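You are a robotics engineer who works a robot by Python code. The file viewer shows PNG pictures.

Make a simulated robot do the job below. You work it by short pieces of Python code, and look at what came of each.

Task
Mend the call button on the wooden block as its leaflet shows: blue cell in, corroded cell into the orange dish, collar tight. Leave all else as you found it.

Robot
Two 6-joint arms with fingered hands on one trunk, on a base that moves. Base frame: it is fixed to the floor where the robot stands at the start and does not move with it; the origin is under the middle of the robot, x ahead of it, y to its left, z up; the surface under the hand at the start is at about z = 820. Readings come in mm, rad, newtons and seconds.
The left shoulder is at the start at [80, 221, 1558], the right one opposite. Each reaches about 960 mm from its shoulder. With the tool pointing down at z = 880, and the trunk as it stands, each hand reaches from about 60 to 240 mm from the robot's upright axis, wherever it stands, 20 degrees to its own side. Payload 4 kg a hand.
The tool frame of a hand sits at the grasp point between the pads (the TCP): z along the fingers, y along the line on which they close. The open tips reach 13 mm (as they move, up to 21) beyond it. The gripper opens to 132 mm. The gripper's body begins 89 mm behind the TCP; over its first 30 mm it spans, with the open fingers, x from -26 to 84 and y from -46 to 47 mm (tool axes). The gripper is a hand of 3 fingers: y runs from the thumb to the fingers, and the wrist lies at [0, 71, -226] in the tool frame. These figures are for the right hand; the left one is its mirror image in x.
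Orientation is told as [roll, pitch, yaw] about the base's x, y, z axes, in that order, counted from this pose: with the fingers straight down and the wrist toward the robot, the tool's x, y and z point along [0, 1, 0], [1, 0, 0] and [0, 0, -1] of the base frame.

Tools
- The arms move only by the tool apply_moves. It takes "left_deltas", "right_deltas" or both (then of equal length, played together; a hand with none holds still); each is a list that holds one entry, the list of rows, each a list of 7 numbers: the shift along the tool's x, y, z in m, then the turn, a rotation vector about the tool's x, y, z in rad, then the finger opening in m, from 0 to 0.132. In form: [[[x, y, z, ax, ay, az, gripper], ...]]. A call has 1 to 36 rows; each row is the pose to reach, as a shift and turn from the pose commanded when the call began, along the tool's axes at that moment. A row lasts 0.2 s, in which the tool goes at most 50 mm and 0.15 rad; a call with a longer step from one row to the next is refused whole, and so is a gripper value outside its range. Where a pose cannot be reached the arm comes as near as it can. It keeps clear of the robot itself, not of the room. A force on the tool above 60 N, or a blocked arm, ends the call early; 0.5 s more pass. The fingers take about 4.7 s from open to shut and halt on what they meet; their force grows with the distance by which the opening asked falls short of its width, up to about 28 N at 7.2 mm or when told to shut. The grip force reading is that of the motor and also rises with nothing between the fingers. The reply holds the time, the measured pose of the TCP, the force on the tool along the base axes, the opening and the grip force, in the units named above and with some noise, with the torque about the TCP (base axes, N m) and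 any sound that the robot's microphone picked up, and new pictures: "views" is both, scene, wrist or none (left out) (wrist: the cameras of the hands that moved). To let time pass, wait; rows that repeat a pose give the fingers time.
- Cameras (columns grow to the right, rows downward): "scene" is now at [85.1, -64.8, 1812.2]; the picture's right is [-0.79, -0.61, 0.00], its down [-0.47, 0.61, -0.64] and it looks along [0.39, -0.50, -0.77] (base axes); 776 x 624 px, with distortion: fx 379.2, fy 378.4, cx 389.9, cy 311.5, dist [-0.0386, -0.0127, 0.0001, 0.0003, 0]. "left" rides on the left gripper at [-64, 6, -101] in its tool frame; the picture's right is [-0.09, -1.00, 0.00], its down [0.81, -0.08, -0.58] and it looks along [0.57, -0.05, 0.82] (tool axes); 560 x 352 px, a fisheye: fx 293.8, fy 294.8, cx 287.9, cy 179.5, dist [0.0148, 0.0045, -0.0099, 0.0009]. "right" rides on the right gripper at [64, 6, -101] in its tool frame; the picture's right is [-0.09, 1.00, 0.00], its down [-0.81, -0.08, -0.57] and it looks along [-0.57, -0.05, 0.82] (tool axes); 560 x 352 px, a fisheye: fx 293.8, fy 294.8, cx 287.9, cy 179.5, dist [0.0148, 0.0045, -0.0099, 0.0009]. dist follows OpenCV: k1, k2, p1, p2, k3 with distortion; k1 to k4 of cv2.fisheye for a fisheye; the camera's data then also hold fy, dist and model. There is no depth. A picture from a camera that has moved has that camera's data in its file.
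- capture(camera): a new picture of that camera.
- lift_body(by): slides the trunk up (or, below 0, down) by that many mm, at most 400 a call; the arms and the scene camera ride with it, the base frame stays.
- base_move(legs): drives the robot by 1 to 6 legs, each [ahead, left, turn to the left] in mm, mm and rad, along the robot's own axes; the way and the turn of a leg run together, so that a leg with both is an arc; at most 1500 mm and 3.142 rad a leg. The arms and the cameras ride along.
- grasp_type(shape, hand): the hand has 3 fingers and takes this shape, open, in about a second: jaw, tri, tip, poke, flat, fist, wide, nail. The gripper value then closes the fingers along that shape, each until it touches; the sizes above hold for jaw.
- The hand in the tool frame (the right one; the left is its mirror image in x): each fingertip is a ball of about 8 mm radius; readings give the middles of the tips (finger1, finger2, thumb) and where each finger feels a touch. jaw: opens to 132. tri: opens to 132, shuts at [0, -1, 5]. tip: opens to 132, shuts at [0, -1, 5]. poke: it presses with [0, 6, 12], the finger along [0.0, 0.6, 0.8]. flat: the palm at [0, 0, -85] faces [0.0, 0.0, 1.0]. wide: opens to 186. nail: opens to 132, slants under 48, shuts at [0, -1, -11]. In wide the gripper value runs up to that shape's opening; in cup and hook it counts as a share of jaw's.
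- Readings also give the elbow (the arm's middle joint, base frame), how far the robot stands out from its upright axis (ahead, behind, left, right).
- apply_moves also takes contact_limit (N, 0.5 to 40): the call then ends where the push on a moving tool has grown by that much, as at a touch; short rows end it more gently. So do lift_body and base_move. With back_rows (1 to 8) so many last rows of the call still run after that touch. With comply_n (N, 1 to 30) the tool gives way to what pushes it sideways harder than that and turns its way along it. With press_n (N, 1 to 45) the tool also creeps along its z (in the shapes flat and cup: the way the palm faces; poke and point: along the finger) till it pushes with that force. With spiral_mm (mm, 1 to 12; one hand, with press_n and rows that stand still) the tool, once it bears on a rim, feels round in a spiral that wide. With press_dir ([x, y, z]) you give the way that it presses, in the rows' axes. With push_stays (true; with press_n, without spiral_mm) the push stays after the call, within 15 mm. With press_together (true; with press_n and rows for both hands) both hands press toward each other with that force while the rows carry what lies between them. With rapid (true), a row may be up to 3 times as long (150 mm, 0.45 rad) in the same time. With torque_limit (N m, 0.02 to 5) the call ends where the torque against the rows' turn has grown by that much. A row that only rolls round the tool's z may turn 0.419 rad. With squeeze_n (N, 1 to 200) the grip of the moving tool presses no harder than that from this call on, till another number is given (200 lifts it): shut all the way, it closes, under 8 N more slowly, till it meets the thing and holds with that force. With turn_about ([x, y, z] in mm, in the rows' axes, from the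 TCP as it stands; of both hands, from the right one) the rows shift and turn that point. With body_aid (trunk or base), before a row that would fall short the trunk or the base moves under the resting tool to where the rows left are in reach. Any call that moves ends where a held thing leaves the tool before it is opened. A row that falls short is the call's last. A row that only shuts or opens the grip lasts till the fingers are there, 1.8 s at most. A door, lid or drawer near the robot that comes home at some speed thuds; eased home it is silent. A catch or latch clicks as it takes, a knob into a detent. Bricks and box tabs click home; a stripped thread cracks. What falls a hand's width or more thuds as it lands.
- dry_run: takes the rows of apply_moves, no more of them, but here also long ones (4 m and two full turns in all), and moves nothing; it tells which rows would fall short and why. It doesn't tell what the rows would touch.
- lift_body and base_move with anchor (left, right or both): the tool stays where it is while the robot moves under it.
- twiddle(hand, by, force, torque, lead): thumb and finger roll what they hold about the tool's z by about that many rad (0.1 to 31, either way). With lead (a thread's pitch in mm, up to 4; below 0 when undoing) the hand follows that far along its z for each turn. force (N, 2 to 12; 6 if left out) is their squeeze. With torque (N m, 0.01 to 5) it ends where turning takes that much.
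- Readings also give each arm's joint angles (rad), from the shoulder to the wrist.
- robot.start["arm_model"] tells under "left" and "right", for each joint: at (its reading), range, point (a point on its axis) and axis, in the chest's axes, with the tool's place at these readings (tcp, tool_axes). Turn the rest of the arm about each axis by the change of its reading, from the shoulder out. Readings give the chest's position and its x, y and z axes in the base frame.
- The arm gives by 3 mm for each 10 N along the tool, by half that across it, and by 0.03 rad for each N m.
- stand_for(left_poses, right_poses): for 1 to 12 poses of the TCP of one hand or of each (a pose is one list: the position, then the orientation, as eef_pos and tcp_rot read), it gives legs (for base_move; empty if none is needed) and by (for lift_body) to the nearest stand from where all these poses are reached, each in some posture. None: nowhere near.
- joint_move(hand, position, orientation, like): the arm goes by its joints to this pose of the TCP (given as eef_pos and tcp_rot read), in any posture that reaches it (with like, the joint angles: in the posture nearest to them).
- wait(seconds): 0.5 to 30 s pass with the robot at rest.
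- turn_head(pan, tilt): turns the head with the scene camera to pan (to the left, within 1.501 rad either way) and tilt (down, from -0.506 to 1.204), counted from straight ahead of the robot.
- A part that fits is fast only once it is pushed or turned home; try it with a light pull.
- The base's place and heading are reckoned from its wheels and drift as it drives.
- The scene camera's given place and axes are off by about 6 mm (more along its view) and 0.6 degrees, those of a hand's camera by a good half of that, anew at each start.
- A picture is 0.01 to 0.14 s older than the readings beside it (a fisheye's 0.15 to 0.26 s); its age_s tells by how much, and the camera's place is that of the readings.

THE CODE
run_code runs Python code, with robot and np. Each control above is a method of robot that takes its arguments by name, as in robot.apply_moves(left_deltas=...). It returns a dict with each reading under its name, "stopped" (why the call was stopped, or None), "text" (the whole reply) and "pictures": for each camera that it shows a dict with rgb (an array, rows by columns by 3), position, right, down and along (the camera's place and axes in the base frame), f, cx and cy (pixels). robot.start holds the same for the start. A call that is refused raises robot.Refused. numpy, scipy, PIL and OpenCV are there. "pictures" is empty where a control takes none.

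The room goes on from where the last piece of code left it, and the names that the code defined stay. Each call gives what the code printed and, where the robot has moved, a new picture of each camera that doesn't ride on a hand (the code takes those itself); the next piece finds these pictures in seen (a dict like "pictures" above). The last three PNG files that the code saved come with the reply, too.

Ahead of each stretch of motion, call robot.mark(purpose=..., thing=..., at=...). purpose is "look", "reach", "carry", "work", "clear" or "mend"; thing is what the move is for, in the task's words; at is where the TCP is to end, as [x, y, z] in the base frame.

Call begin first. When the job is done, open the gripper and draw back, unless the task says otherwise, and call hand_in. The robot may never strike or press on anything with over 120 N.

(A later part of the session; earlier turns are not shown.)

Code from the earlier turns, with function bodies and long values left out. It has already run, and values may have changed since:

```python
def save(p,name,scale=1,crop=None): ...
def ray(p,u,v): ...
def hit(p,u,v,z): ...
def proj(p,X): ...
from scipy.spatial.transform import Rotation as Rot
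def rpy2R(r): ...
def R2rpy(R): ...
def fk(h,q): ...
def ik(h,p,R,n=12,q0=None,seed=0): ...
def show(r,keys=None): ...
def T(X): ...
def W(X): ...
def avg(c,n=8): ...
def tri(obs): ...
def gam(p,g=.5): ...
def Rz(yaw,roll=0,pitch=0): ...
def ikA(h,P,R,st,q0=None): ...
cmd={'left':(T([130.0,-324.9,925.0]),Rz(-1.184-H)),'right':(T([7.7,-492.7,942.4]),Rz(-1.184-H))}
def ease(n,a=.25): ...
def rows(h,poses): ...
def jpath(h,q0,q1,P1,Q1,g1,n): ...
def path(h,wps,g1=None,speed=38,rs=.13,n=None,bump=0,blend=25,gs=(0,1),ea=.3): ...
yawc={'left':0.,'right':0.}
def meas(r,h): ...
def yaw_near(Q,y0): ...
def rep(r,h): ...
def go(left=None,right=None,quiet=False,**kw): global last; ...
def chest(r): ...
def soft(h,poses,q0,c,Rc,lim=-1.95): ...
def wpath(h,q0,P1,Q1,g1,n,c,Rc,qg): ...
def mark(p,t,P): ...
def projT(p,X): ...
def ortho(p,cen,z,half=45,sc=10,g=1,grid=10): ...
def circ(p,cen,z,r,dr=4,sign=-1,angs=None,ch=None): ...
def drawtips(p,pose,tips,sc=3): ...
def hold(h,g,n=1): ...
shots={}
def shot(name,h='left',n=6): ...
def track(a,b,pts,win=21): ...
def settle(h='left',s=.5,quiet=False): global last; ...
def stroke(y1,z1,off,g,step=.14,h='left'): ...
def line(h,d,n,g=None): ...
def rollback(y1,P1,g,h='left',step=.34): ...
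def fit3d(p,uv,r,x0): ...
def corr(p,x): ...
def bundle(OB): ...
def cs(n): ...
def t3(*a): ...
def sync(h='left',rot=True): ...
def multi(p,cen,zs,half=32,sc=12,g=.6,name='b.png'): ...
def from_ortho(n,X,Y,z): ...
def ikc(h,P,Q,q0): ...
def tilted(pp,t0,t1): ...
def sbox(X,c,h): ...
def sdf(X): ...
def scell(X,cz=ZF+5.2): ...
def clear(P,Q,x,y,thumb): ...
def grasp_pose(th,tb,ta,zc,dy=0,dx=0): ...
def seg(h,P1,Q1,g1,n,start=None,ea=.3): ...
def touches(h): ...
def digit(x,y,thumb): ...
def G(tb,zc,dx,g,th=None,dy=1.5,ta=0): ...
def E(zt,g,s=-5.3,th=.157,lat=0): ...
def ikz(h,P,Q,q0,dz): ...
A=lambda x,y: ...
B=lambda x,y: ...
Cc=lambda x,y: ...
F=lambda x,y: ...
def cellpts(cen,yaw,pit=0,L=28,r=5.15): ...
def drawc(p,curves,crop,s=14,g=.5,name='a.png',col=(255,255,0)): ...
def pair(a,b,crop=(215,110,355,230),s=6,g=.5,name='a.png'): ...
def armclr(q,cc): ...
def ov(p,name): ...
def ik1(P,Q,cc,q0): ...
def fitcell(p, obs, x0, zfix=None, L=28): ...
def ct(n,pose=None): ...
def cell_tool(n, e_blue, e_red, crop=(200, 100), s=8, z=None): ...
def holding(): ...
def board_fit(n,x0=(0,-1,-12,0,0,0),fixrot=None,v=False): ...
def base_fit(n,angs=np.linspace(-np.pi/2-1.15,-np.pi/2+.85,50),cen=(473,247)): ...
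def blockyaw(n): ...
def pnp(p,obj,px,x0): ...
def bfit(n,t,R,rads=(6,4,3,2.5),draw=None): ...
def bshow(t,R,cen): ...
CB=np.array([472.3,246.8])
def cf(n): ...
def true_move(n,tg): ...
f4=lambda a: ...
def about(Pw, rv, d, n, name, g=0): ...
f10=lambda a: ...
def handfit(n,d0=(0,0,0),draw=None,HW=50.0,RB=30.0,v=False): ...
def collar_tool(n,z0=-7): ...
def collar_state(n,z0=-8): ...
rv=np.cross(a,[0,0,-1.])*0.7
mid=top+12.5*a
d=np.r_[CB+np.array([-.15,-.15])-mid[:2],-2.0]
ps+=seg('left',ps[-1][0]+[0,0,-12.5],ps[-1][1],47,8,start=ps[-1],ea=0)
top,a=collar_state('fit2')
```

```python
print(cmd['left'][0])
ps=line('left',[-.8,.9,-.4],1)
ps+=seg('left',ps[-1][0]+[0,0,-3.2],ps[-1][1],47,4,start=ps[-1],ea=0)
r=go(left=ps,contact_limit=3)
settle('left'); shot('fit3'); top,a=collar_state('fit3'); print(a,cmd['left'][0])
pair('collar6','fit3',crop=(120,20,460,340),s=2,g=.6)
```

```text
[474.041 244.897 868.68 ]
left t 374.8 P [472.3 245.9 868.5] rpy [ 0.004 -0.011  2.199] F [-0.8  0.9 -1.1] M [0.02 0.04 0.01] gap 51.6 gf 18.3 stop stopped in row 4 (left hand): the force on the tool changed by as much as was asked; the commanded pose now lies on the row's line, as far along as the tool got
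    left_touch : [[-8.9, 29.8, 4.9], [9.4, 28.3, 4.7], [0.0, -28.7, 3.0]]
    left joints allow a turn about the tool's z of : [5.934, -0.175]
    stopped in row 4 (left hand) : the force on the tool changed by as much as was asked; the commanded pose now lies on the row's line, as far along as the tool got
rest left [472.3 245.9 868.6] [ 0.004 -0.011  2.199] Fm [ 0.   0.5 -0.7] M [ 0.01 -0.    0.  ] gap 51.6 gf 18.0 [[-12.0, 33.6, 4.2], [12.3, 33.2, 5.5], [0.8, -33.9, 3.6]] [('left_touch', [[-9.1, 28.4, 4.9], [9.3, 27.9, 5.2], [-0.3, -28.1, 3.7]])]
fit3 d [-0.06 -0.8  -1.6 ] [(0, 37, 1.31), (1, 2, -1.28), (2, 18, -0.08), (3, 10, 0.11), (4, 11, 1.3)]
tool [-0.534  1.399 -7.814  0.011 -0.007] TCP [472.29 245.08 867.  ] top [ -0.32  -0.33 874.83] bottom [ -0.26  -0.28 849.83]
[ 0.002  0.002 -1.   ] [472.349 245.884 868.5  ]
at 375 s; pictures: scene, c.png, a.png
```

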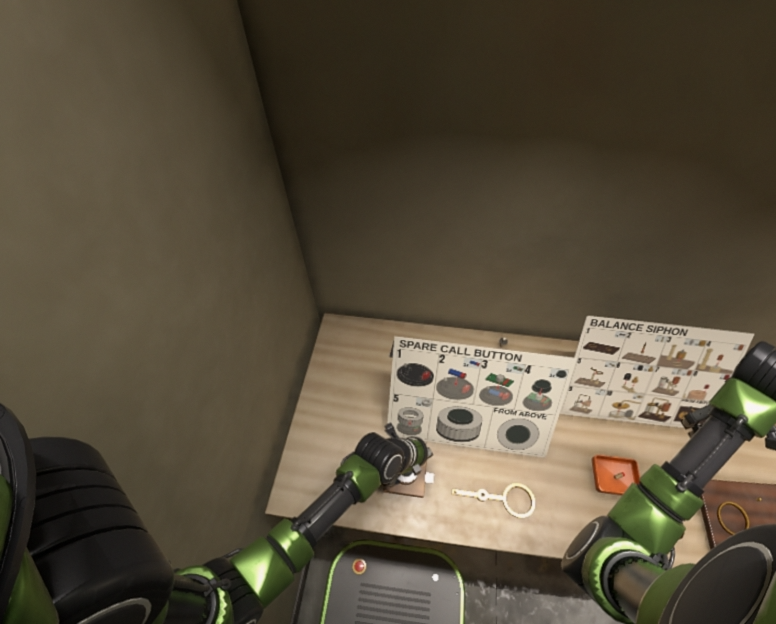

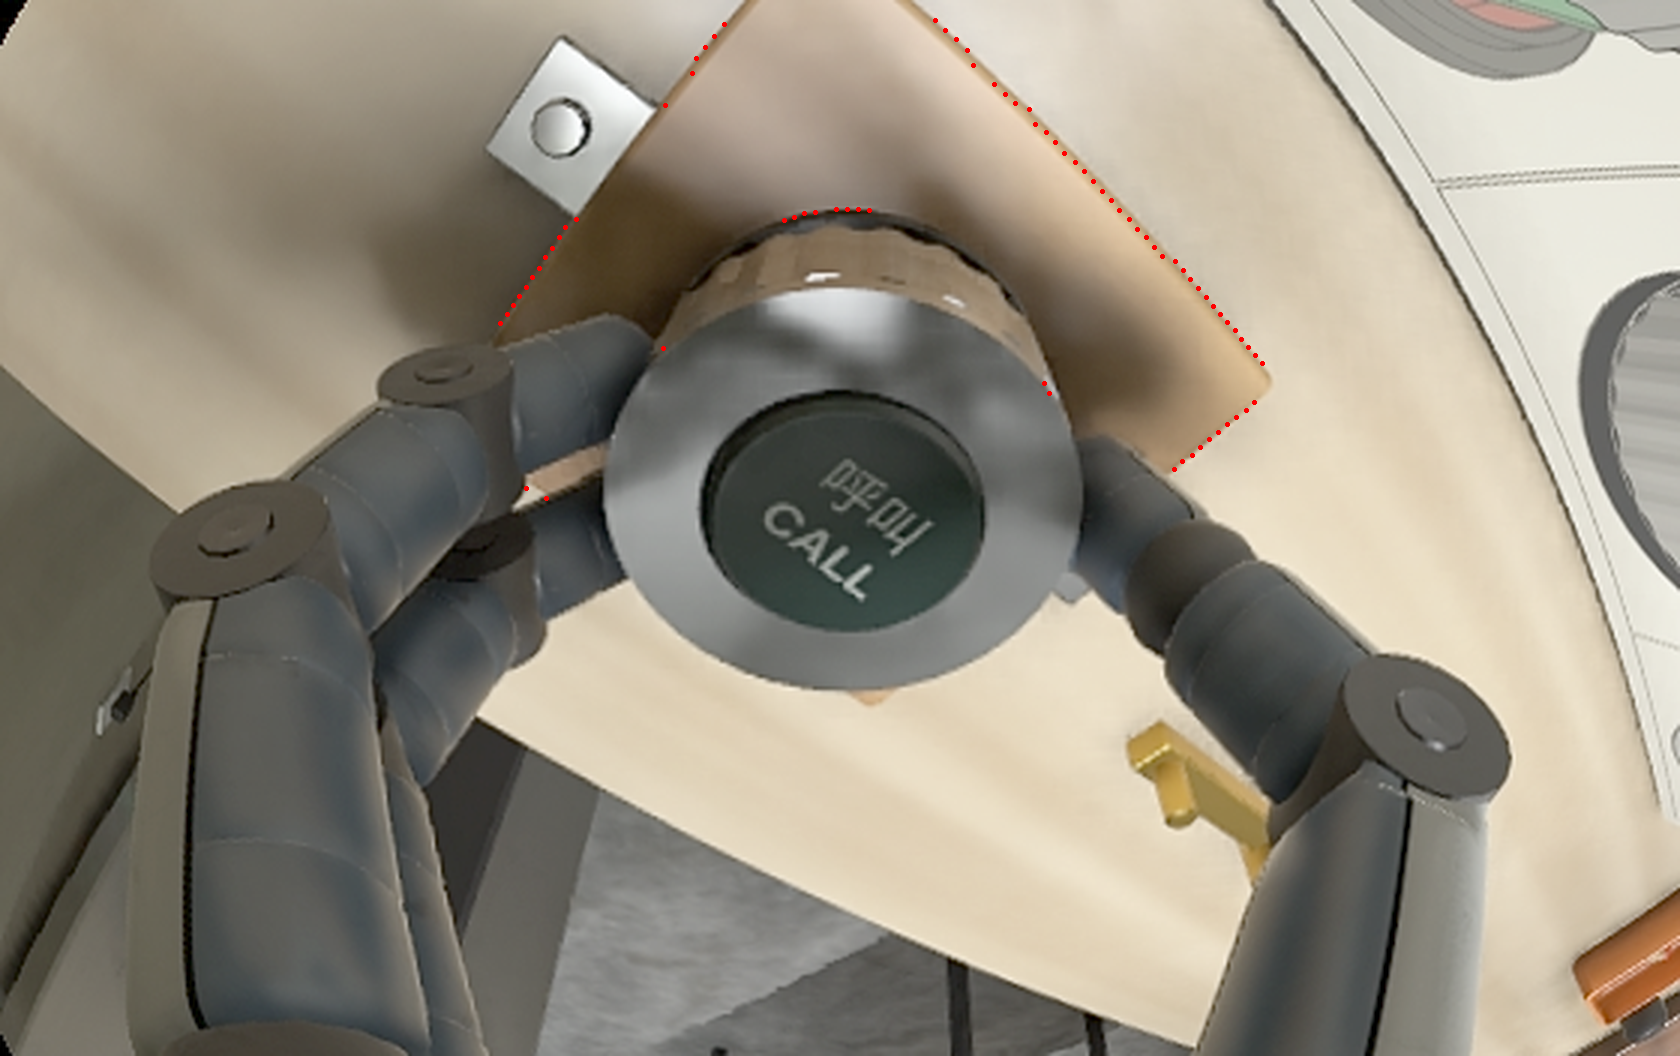

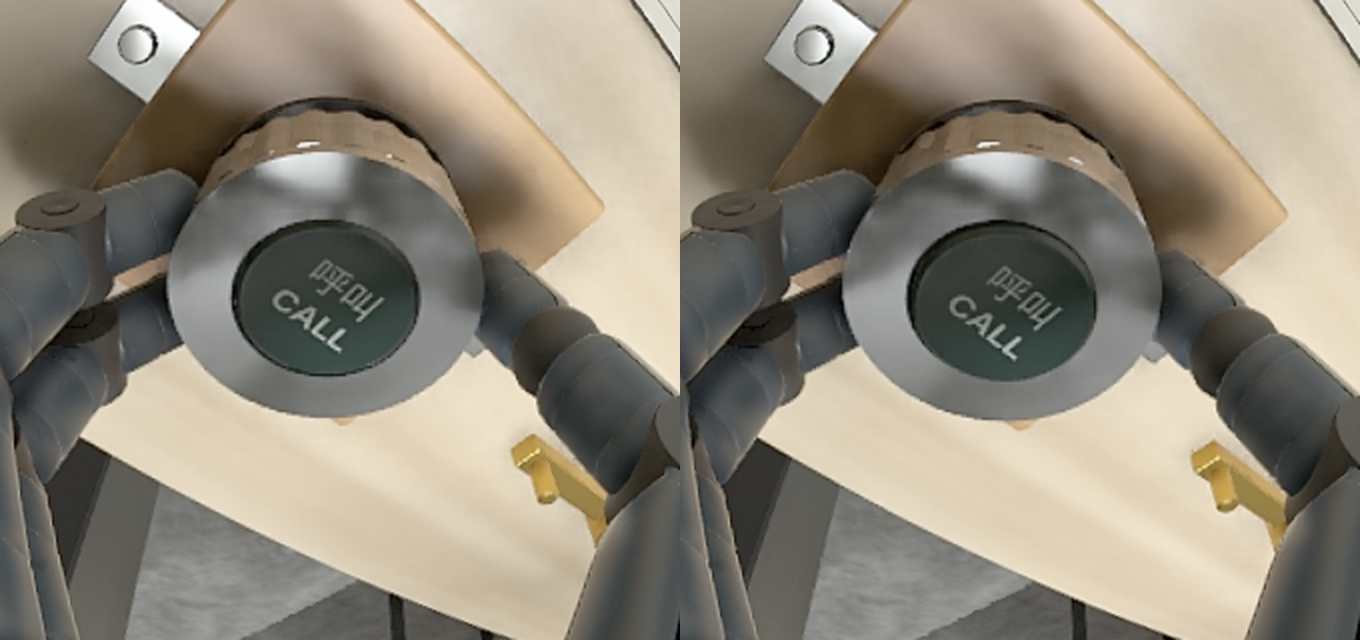

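```python
for n in ['hover0','collar0','collar1','collar2','collar3','collar4','collar5','collar6']:
    try:
        Pt=handfit(n,v=False);P,Q=shots[n]['pose'];print(n,R2rpy(Q).round(3),P.round(1),(Pt-P).round(1))
    except Exception as e: print(n,e)
for n,s in shots.items():
    if 'true' in s and s.get('hand')=='left':
        P,Q=s['pose']
        if np.linalg.norm(P[:2]-CB)<30: print(n,round(float(R2rpy(Q)[2]),2),P.round(1),(s['true'][0]-P).round(1))
```

```text
hover0 [ 0.006 -0.005 -2.991] [482.4 252.9 936.6] [-3.9  2.2  9.5]
collar0 [-0.007 -0.001 -2.999] [474.6 250.8 864.7] [-3.1 -0.2  1.4]
collar1 [ 0.003 -0.001 -2.998] [474.6 250.6 864.3] [-2.6 -1.1  0.1]
collar2 [-0.004 -0.008 -1.554] [472.5 248.  864. ] [-2.7 -0.   0.3]
collar3 [-0.006  0.005  2.197] [477.5 249.5 865.8] [-2.2 -1.6  0.1]
collar4 [-0.006  0.005  2.197] [477.6 249.5 865.7] [-2.3 -1.6  0. ]
collar5 [0.002 0.006 2.204] [474.4 246.4 867.8] [-2.1 -0.  -0.5]
collar6 [-0.001  0.006  2.201] [472.7 247.3 869.1] [-0.6 -1.6  0.4]
hover0 -2.99 [482.4 252.9 936.6] [-3.9  2.2  9.5]
collar0 -3.0 [474.6 250.8 864.7] [-3.1 -0.2  1.4]
collar1 -3.0 [474.6 250.6 864.3] [-2.6 -1.1  0.1]
collar2 -1.55 [472.5 248.  864. ] [-2.7 -0.   0.3]
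collar3 2.2 [477.5 249.5 865.8] [-2.2 -1.6  0.1]
collar4 2.2 [477.6 249.5 865.7] [-2.3 -1.6  0. ]
collar5 2.2 [474.4 246.4 867.8] [-2.1 -0.  -0.5]
collar6 2.2 [472.7 247.3 869.1] [-0.6 -1.6  0.4]
cap0 1.57 [474.  248.8 912.8] [-2.7  0.3  0.1]
cap1 1.57 [474.7 246.8 875.2] [-1.2 -0.4  2. ]
cap2 1.57 [475.8 245.9 901.7] [-2.3  0.1  1.1]
board0 1.57 [477.4 247.6 902.3] [-2.9 -1.  -0.7]
board1 0.0 [473.2 247.6 866.3] [-1.4 -1.1 -0.6]
board7 -0.0 [475.2 247.1 849. ] [-2.2  0.5 -0.5]
board8 -0.0 [474.4 247.5 848.7] [-1.2 -0.4 -0.4]
board9 -0.0 [473.3 247.  862. ] [-1.5 -0.6 -0. ]
blue24 1.69 [467.1 246.2 877.1] [-0.3 -0.6  0.9]
blue28 1.69 [466.3 247.6 859.8] [-0.7 -0.9  0.5]
board17 -0.0 [472.7 244.6 856.1] [ 0.2  0.  -0.1]
board19 -0.0 [473.  244.8 848.1] [-0.8 -0.3  0.2]
board20 -0.0 [473.3 235.9 848.7] [-0.5  1.   0.4]
board21 -0.0 [482.7 234.9 848.1] [0.7 0.4 0.6]
board22 -0.0 [469.  233.7 858.9] [0.1 0.4 0.9]
board23 0.35 [477.  247.9 859. ] [-0.3 -0.2  0.1]
board24 0.35 [477.5 247.4 857.2] [-0.4 -0.6  0.8]
board25 0.39 [477.1 247.2 863.1] [-0.2 -0.2 -0.8]
board26 0.02 [470.8 247.8 863.6] [-0.4 -0.2  0. ]
board27 0.01 [471.9 247.6 859. ] [-0.8 -0.7  1.3]
board28 -0.0 [471.2 247.8 857.8] [-0.8 -0.9  0.2]
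board29 0.19 [473.2 248.8 877.3] [0.2 0.4 1. ]
cap8 1.62 [472.8 245.8 888.6] [-0.1 -1.3  0.3]
cap9 1.62 [472.4 243.5 881.3] [-0.1  0.5  0.8]
cap10 1.62 [474.4 246.  875.8] [-0.3 -0.2  1.2]
cap11 1.66 [471.3 249.1 906.1] [ 1.4 -0.3  0.8]
collar12 2.2 [473.  246.1 898.5] [-1.  -0.3  0. ]
fit0 2.2 [472.8 246.1 898.6] [-0.8 -0.2  0.1]
fit1 2.2 [473.5 244.1 880.2] [-0.1 -0.3 -0.6]
fit2 2.2 [474.1 244.9 868.9] [-0.8 -0.8  0.3]
fit3 2.2 [472.3 245.9 868.6] [-0.1 -0.8 -1.6]
at 375 s; pictures: none, as the robot has not moved
```

```python
def stroke(tot,step=.2,ramp=(.04,.09,.14)):
    ramp=list(ramp); mid=tot-2*sum(ramp); n=int(np.ceil(mid/step)); return np.cumsum(ramp+[mid/n]*n+ramp[::-1])
P0,Q0=cmd['left']; Cc=P0+Q0@np.array([-.5,1.4,0]); print(Cc)
th=stroke(5.3)
ps=[]
for t in th:
    Rr=Rot.from_rotvec([0,0,-t]).as_matrix(); ps.append((Cc+min(1,t/2)*np.array([.6,0,0])+Rr@(P0-Cc),Rr@Q0,47))
mark('work','collar',ps[-1][0]+[0,0,-2.5])
y0=yawc['left']
try:
    r=go(left=ps,press_n=4,torque_limit=.35)
except robot.Refused as e:
    print('refused',e); r=None
if r:
    print(r['text'])
    settle('left'); shot('fit4'); top,a=collar_state('fit4'); print(a,cmd['left'][0],yawc['left'])
    pair('collar1','fit4',crop=(120,20,460,340),s=2,g=.6)
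```

```text
[471.931 247.311 868.513]
left t 382.1 P [474.8 246.3 865.1] rpy [-0.002 -0.01  -3.101] F [-3.5 -0.7  3.1] M [ 0.   -0.08  0.05] gap 51.6 gf 17.6 stop None
    left_touch : [[-9.8, 28.8, 4.9], [10.1, 27.1, 4.1], [0.2, -28.8, 3.8]]
    left joints allow a turn about the tool's z of : [0.524, -5.411]
t: 382.1
left_eef_pos: [407.2, -346.8, 865.1]
left_tcp_rot: [-0.002, -0.01, 1.998]
left_wrist_force: [-2.0, 3.0, 3.1]
left_ft_torque: [-0.07, -0.03, 0.05]
left_finger_gap: 51.6
left_finger_force: 17.6
left_shape: jaw
left_fingertips: [[-12.0, 33.6, 4.2], [12.3, 33.6, 4.6], [-0.6, -34.3, 3.8]]
left_touch: [[-9.8, 28.8, 4.9], [10.1, 27.1, 4.1], [0.2, -28.8, 3.8]]
left_joint angles: [-0.82, -0.175, 0.0, 1.513, -0.632, -0.944, -2.016]
left_elbow: [511.0, 13.2, 1208.4]
right_eef_pos: [-69.5, -608.3, 1164.9]
right_tcp_rot: [0.013, -0.059, 0.723]
right_wrist_force: [0.2, -0.5, -0.6]
right_ft_torque: [-0.03, -0.01, 0.0]
right_finger_gap: 31.8
right_finger_force: 0.0
right_shape: nail
right_fingertips: [[11.5, 23.3, -10.5], [-11.6, 23.1, -11.6], [0.5, -24.9, -12.6]]
right_joint angles: [0.689, 0.187, 0.0, 2.019, -0.33, -1.641, -2.71]
right_elbow: [59.5, -283.7, 1223.0]
left joints allow a turn about the tool's z of: [0.524, -5.411]
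trunk travel left (down, up): [-836.0, 4.0]
robot x, y, heading: [263.8, -24.8, -1.174]
stands out: [462.0, 290.0, 320.0, 615.0]
chest position: [264.7, -25.5, 1585.2]
chest axes: [[0.3862, -0.9224, -0.0007], [0.9224, 0.3862, 0.0011], [-0.0008, -0.0011, 1.0]]
head pan, tilt: [0.12, 0.922]
rest left [474.8 246.3 865.1] [ 0.    -0.01  -3.101] Fm [-3.5 -1.   4.7] M [ 0.03 -0.04  0.06] gap 51.6 gf 17.2 [[-12.0, 33.6, 4.2], [12.3, 33.6, 4.6], [-0.6, -34.3, 3.8]] [('left_touch', [[-10.1, 29.2, 5.0], [10.1, 28.5, 4.1], [0.5, -27.2, 4.0]])]
fit4 d [-1.05  0.15  0.63] [(0, 31, -0.02), (1, 23, 0.01), (3, 10, 0.22), (4, 8, 0.83)]
tool [-0.557  1.533 -8.305  0.012 -0.003] TCP [473.73 246.45 865.73] top [ -0.04   0.14 874.05] bottom [  0.01   0.22 849.05]
[ 0.002  0.003 -1.   ] [474.785 246.296 865.1  ] -3.100999999999998
at 383 s; pictures: scene, c.png, a.png
```

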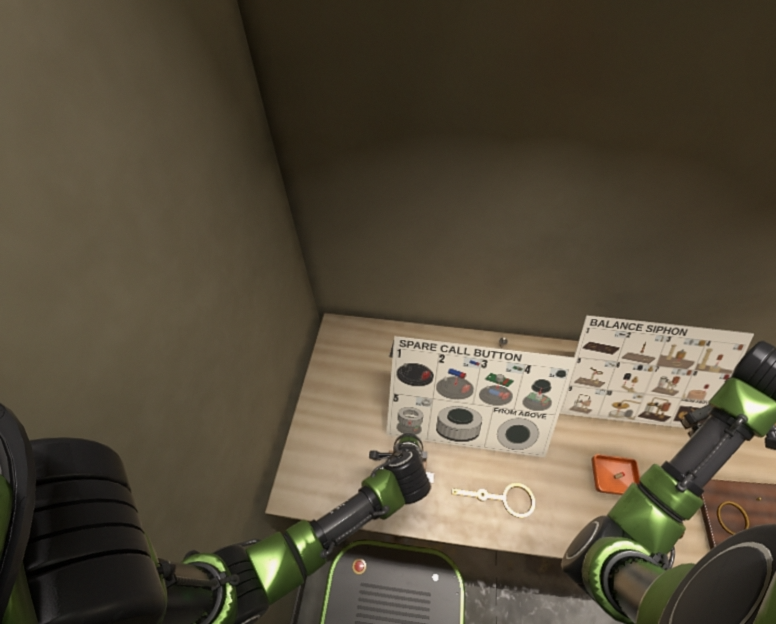

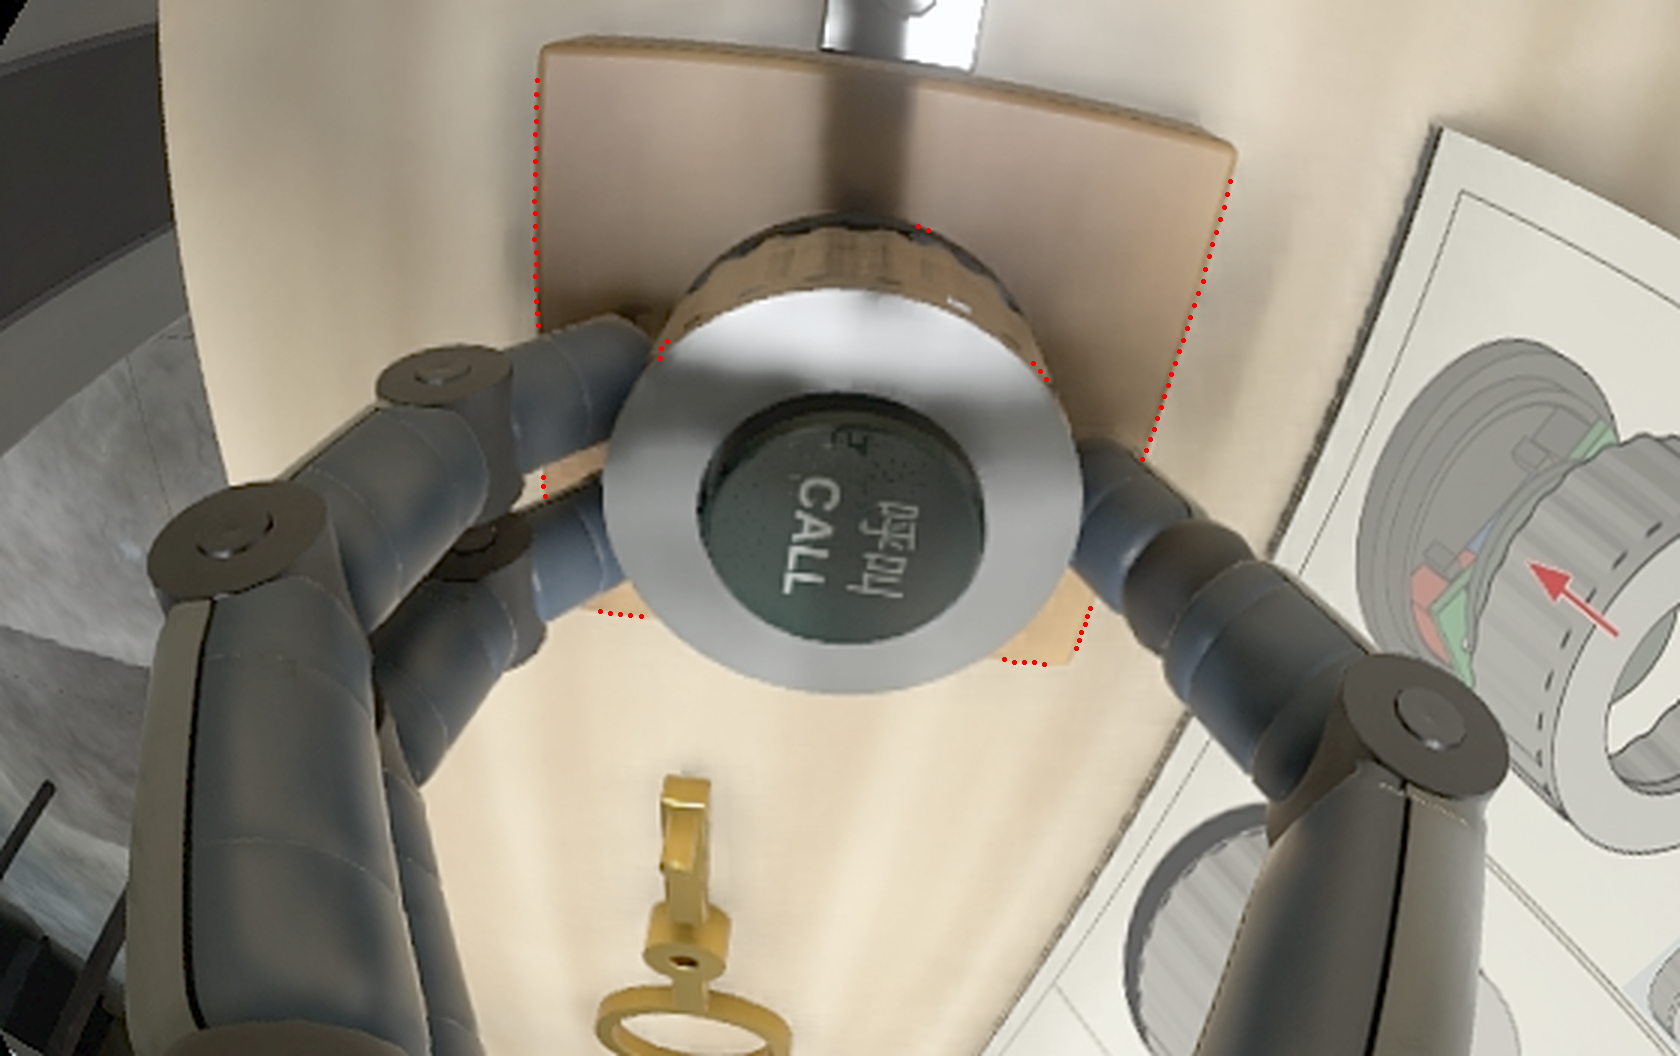

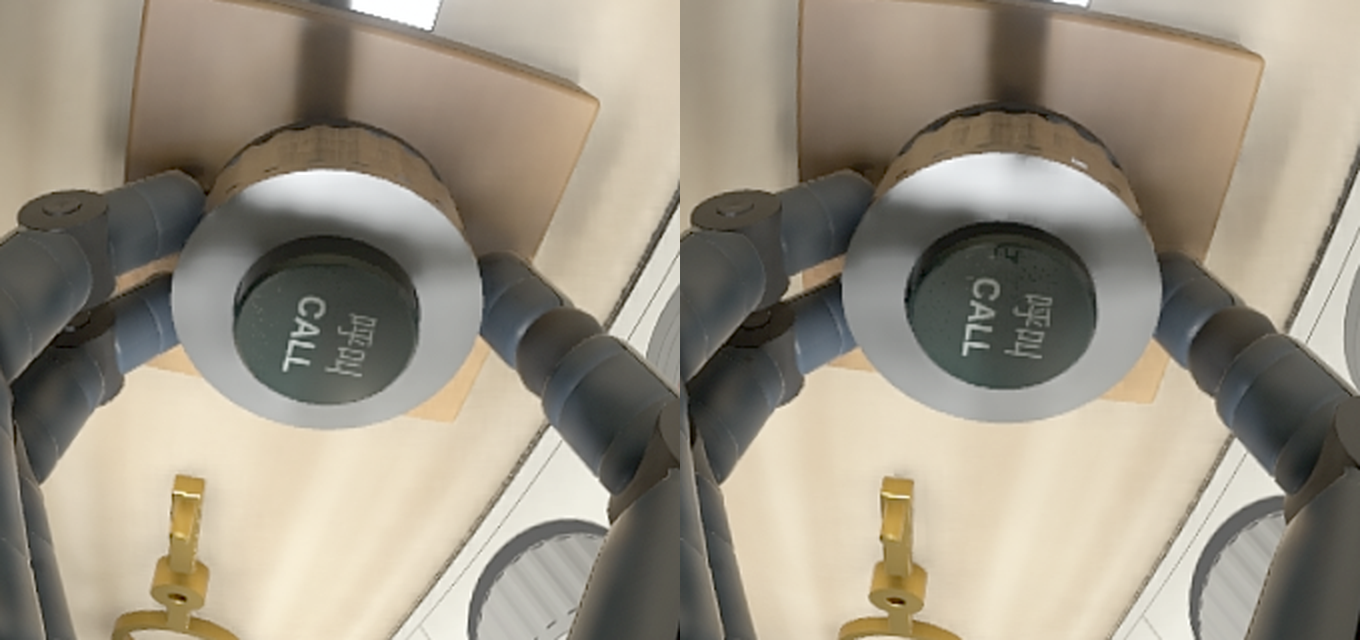

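```python
Cc=np.array([472.5,247.3,863.5])
P1=Cc-Rz(2.25)@np.array([-.3,1.2,0])
mark('work','collar',P1)
r=go(left=hold('left',72,1),quiet=True)
r=go(left=rollback(2.25,P1,72))
settle('left'); shot('fit5'); top,a=collar_state('fit5',-10); print(a,cmd['left'][0],yawc['left'])
pair('collar4','fit5',crop=(120,20,460,340),s=2,g=.6)
```

```text
left t 389.4 P [471.8 245.9 863. ] rpy [0.006 0.001 2.253] F [0.2 0.6 0.3] M [-0.02 -0.   -0.01] gap 70.7 gf 0.1 stop None
    left joints allow a turn about the tool's z of : [5.934, -0.175]
rest left [471.8 246.  862.8] [ 0.006 -0.001  2.253] Fm [ 0.2 -0.1  0.3] M [-0.01  0.04 -0.03] gap 70.7 gf 0.1 [[-11.9, 43.6, 5.5], [12.4, 43.1, 4.7], [-0.4, -45.1, 3.8]] []
fit5 d [ 0.8  -0.05 -0.05] [(0, 39, 1.4), (1, 3, 0.04), (2, 16, 0.11), (3, 6, 0.05), (4, 9, 1.36)]
tool [  0.088   0.832 -10.999   0.002  -0.008] TCP [472.55 245.97 862.75] top [ -0.28  -0.21 873.75] bottom [ -0.23  -0.2  848.75]
[ 0.002  0.    -1.   ] [473.02  246.178 863.5  ] 2.25
at 390 s; pictures: scene, c.png, a.png
```

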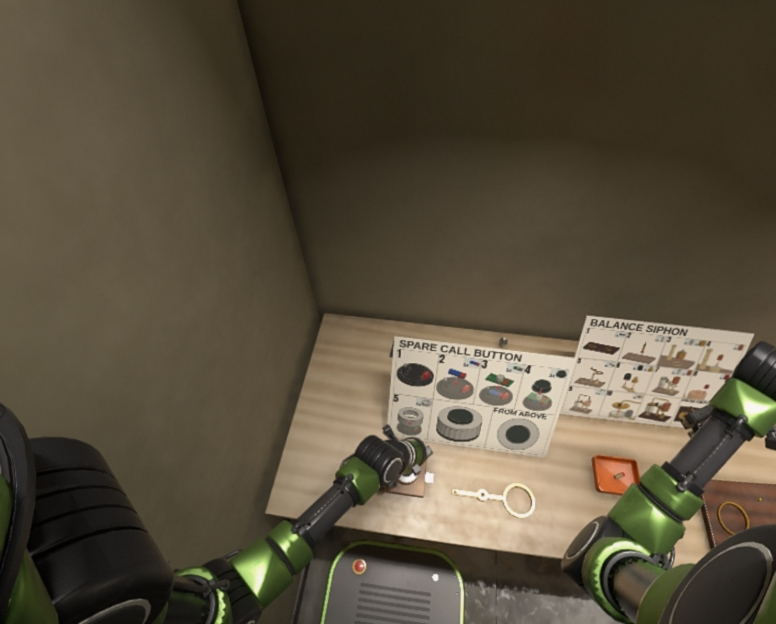

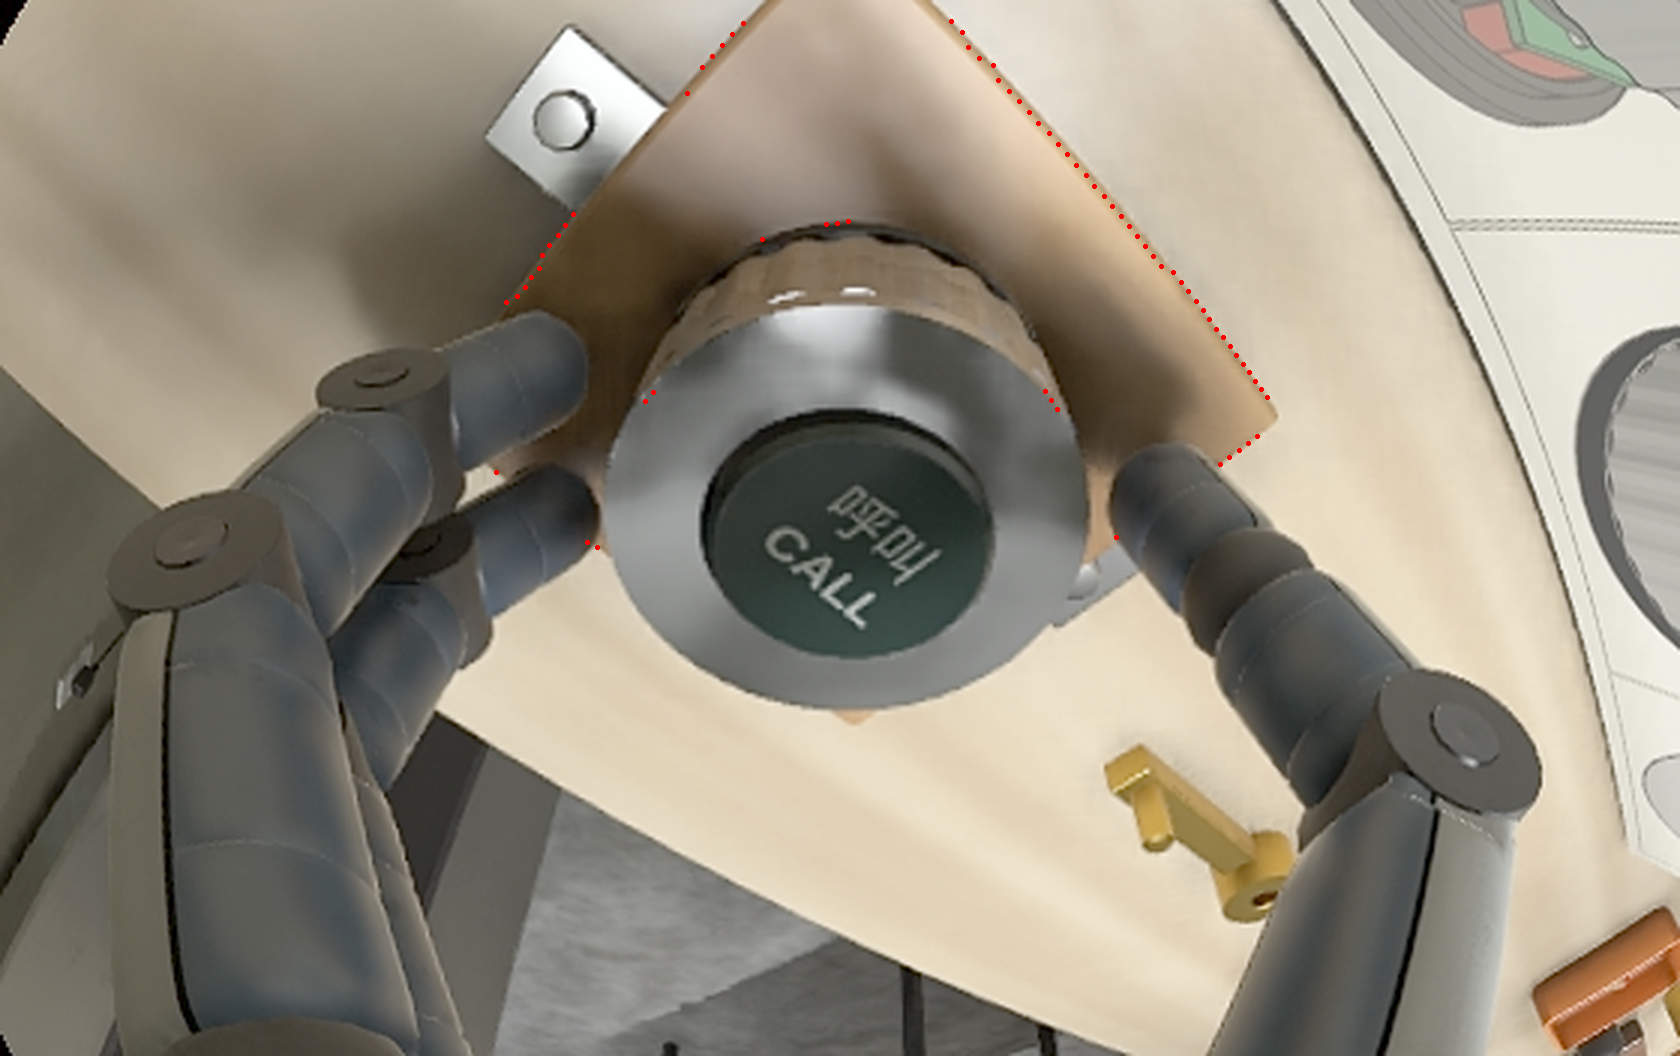

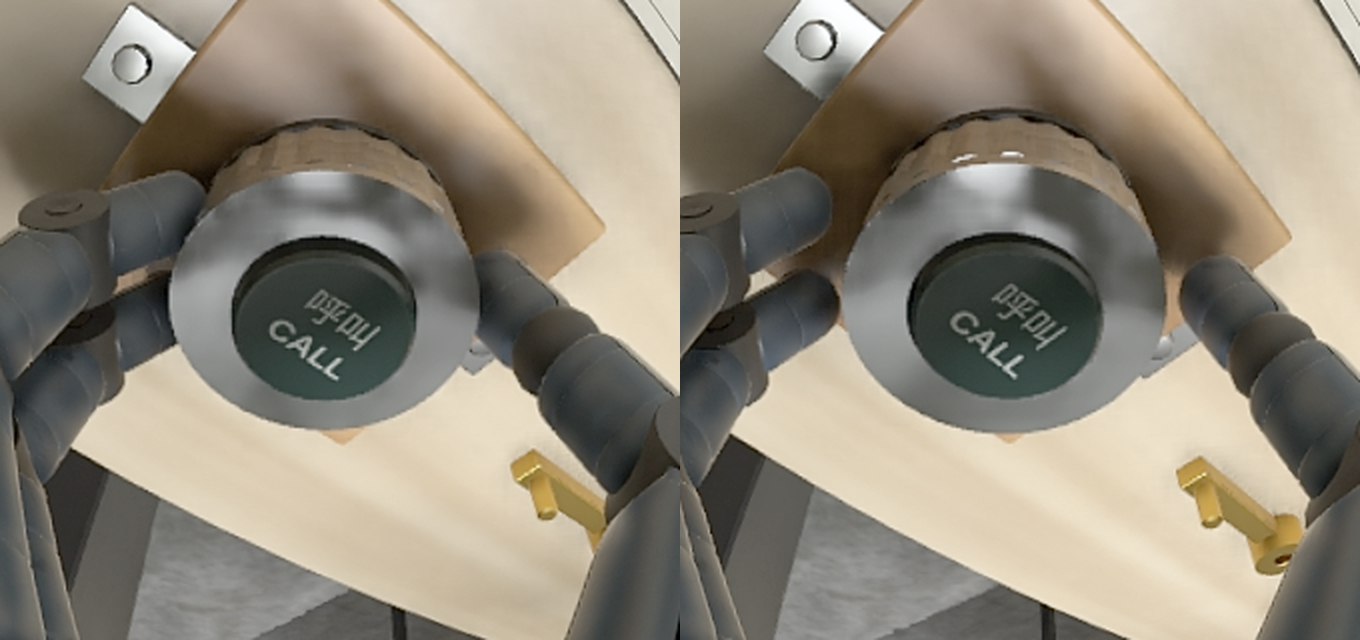

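```python
r=go(left=hold('left',46,2))
P0,Q0=cmd['left']; Cc=P0+Q0@np.array([-.2,1.0,0]); print(Cc)
st=[.04,.09,.14]+[.2]*16+[.18,.16,.14]+[.12]*12+[.08,.04]
th=np.cumsum(st); print(len(th),th[-1])
ps=[]
for t in th:
    Rr=Rot.from_rotvec([0,0,-t]).as_matrix(); ps.append((Cc+Rr@(P0-Cc),Rr@Q0,46))
mark('work','collar',ps[-1][0]+[0,0,-2.5])
r=go(left=ps,press_n=3,torque_limit=.4)
print([(k,v) for k,v in r.items() if 'sound' in k or 'heard' in k])
settle('left'); shot('fit6'); top,a=collar_state('fit6',-11); print(a,cmd['left'][0],yawc['left'])
pair('collar1','fit6',crop=(120,20,460,340),s=2,g=.6)
```

```text
left t 391.3 P [473.  245.6 862.3] rpy [ 0.003 -0.002  2.253] F [ 1.4 -1.   0.5] M [0.06 0.02 0.03] gap 51.9 gf 24.1 stop None
    left_mean force : [-0.46, -1.2, 0.2]
    left_touch : [[-9.9, 28.8, 4.7], [10.4, 29.8, 5.6], [1.0, -27.6, 3.4]]
    right_mean force : [-0.05, 0.05, 0.05]
    left joints allow a turn about the tool's z of : [5.934, -0.175]
[472.548 247.082 863.5  ]
36 5.5100000000000025
left t 399.0 P [474.1 246.6 861. ] rpy [ 0.006 -0.002  3.029] F [ 1.1 -0.2  3.9] M [-0.03  0.08  0.  ] gap 52.0 gf 23.8 stop None
    left_touch : [[-10.1, 28.3, 5.2], [10.0, 29.2, 4.6], [1.2, -27.7, 3.1]]
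    left joints allow a turn about the tool's z of : [0.349, -5.585]
[]
rest left [474.1 246.6 861. ] [ 0.006 -0.002  3.029] Fm [ 0.6 -0.3  3.8] M [-0.01  0.05  0.01] gap 52.0 gf 23.7 [[-11.9, 33.0, 5.4], [12.4, 34.1, 5.1], [-0.1, -34.0, 2.4]] [('left_touch', [[-10.2, 28.1, 5.7], [10.1, 29.1, 4.9], [1.0, -28.2, 3.0]])]
fit6 d [-0.46  0.42 -0.17] [(0, 29, -0.02), (1, 22, -0.01), (3, 12, 0.09), (4, 7, 0.29)]
tool [  0.358   1.457 -11.777   0.007  -0.006] TCP [473.68 246.98 860.83] top [ -0.08   0.06 872.61] bottom [  0.04   0.04 847.61]
[ 0.005 -0.001 -1.   ] [474.136 246.56  861.   ] -3.260000000000002
at 400 s; pictures: scene, c.png, a.png
```

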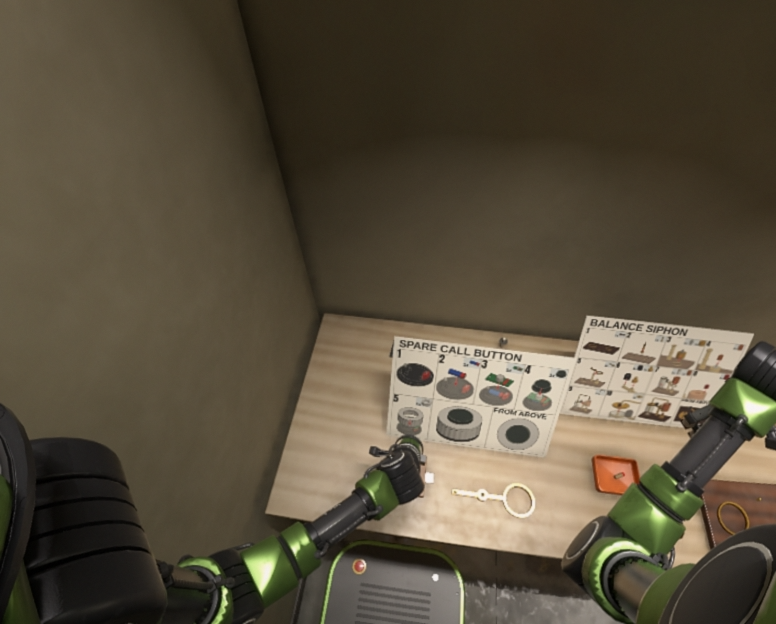

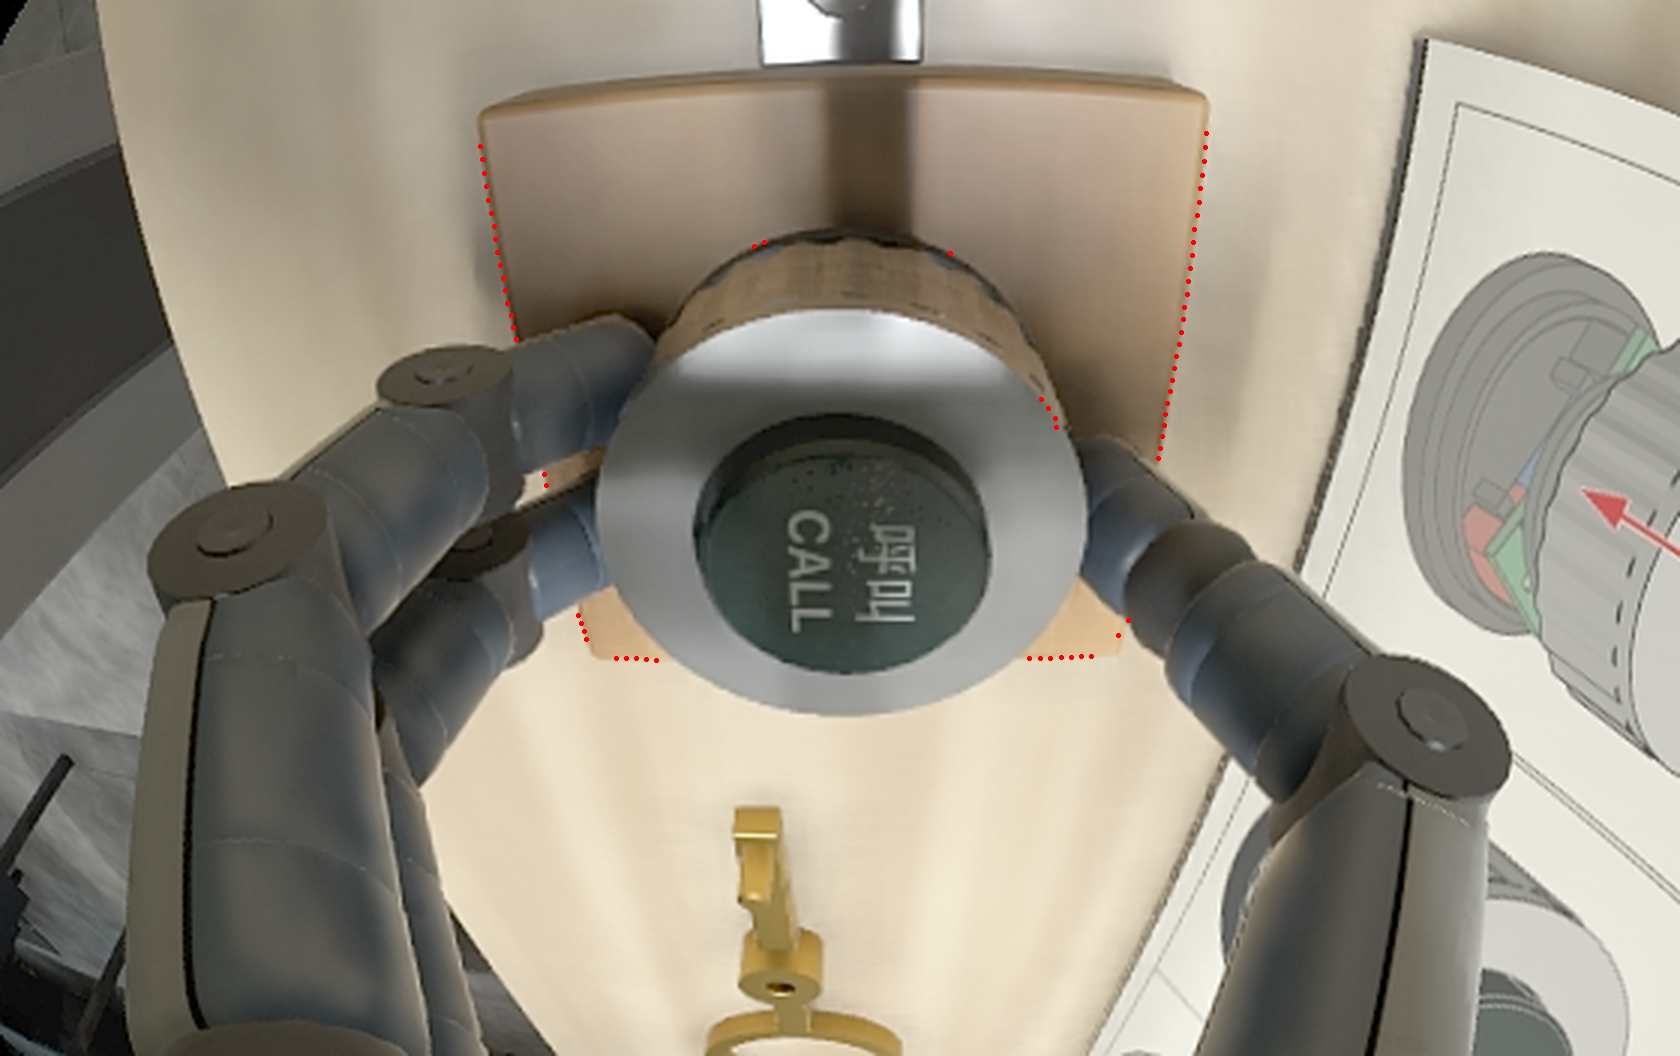

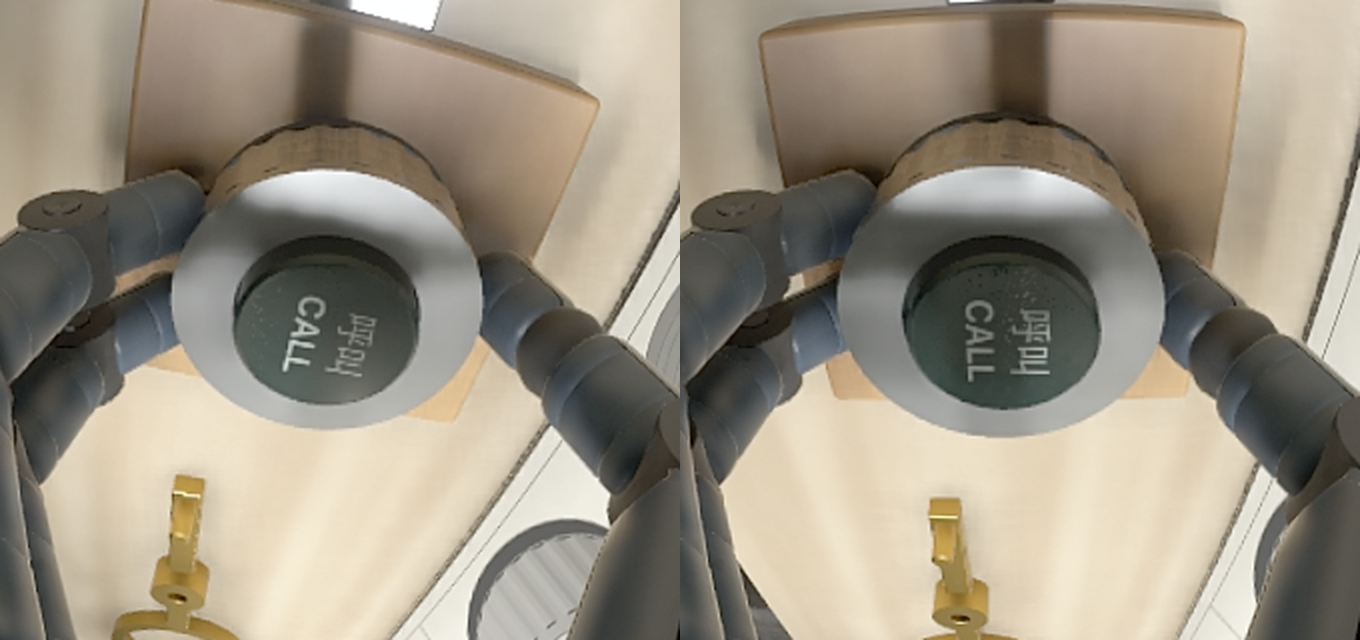

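```python
for n,z in [('collar0',-7),('collar1',-7),('collar2',-8),('collar3',-8),('collar4',-8),('collar5',-8),('collar6',-8),('fit3',-8),('fit4',-8),('fit5',-11),('fit6',-11.5)]:
    try: collar_state(n,z)
    except Exception as e: print(n,e)
pair('collar1','fit6',crop=(195,60,370,245),s=4,g=.6)
```

```text
collar0 d [-3.11 -0.21  1.37] [(0, 44, 0.41), (1, 31, -0.0), (3, 15, 0.06), (4, 7, -0.2)]
tool [ 2.995 -0.026 -8.556 -0.01   0.18 ] TCP [471.46 250.6  866.07] top [ -0.37   0.78 874.61] bottom [ -0.03  -3.52 849.98]
collar1 d [-2.58 -1.14  0.12] [(0, 32, 0.04), (1, 24, -0.02), (3, 12, 0.05), (4, 3, 1.04)]
tool [ 2.79   0.158 -9.129  0.346  6.439] TCP [472.01 249.45 864.42] top [ -0.05  -0.1  873.56] bottom [  0.75  -4.21 848.91]
collar2 d [-2.72 -0.02  0.27] [(0, 14, 0.09), (2, 29, -0.03), (3, 15, -0.08), (4, 4, 0.64)]
tool [ 2.97   1.326 -9.002 -0.01   0.17 ] TCP [469.73 247.98 864.27] top [  0.46  -0.02 873.27] bottom [  4.6   -0.4  848.62]
collar3 d [-2.16 -1.61  0.05] [(1, 3, 0.78), (2, 19, -0.07), (3, 10, -0.05), (4, 7, 0.2)]
tool [ 3.075  0.577 -6.551 -0.     0.002] TCP [475.34 247.9  865.85] top [  0.16  -0.23 872.38] bottom [  0.32  -0.27 847.38]
collar4 d [-2.29 -1.62  0.02] [(1, 2, 1.05), (2, 19, -0.02), (3, 10, -0.01), (4, 5, 0.16)]
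tool [ 3.081  0.617 -6.638  0.001  0.002] TCP [475.3  247.86 865.72] top [  0.09  -0.25 872.34] bottom [  0.26  -0.31 847.34]
collar5 d [-2.08 -0.02 -0.47] [(0, 34, 1.43), (1, 3, -0.01), (2, 18, 0.03), (3, 12, 0.04), (4, 6, 1.34)]
tool [ 0.543  0.54  -6.662  0.017  0.065] TCP [472.33 246.43 867.33] top [ -0.74  -0.22 873.99] bottom [ -1.75  -1.67 849.05]
collar6 d [-0.55 -1.58  0.36] [(0, 38, -0.23), (2, 19, -0.07), (3, 10, 0.15), (4, 16, 0.38)]
tool [-0.262  0.633 -6.691  0.003 -0.011] TCP [472.18 245.77 869.46] top [ -0.31  -0.33 876.15] bottom [  0.06  -0.34 851.15]
fit3 d [-0.06 -0.8  -1.6 ] [(0, 37, 1.31), (1, 2, -1.28), (2, 18, -0.08), (3, 10, 0.11), (4, 11, 1.3)]
tool [-0.534  1.399 -7.814  0.011 -0.007] TCP [472.29 245.08 867.  ] top [ -0.32  -0.33 874.83] bottom [ -0.26  -0.28 849.83]
fit4 d [-1.05  0.15  0.63] [(0, 31, -0.02), (1, 23, 0.01), (3, 10, 0.22), (4, 8, 0.83)]
tool [-0.557  1.533 -8.305  0.012 -0.003] TCP [473.73 246.45 865.73] top [ -0.04   0.14 874.05] bottom [  0.01   0.22 849.05]
fit5 d [ 0.8  -0.05 -0.05] [(0, 39, 1.4), (1, 3, 0.04), (2, 16, 0.11), (3, 6, 0.05), (4, 9, 1.36)]
tool [  0.094   0.828 -10.989   0.002  -0.008] TCP [472.55 245.97 862.75] top [ -0.28  -0.22 873.74] bottom [ -0.23  -0.21 848.74]
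fit6 d [-0.46  0.42 -0.17] [(0, 29, -0.02), (1, 22, -0.01), (3, 12, 0.09), (4, 7, 0.29)]
tool [  0.359   1.455 -11.774   0.007  -0.006] TCP [473.68 246.98 860.83] top [ -0.08   0.05 872.61] bottom [  0.05   0.04 847.61]
at 400 s; pictures: c.png, a.png
```

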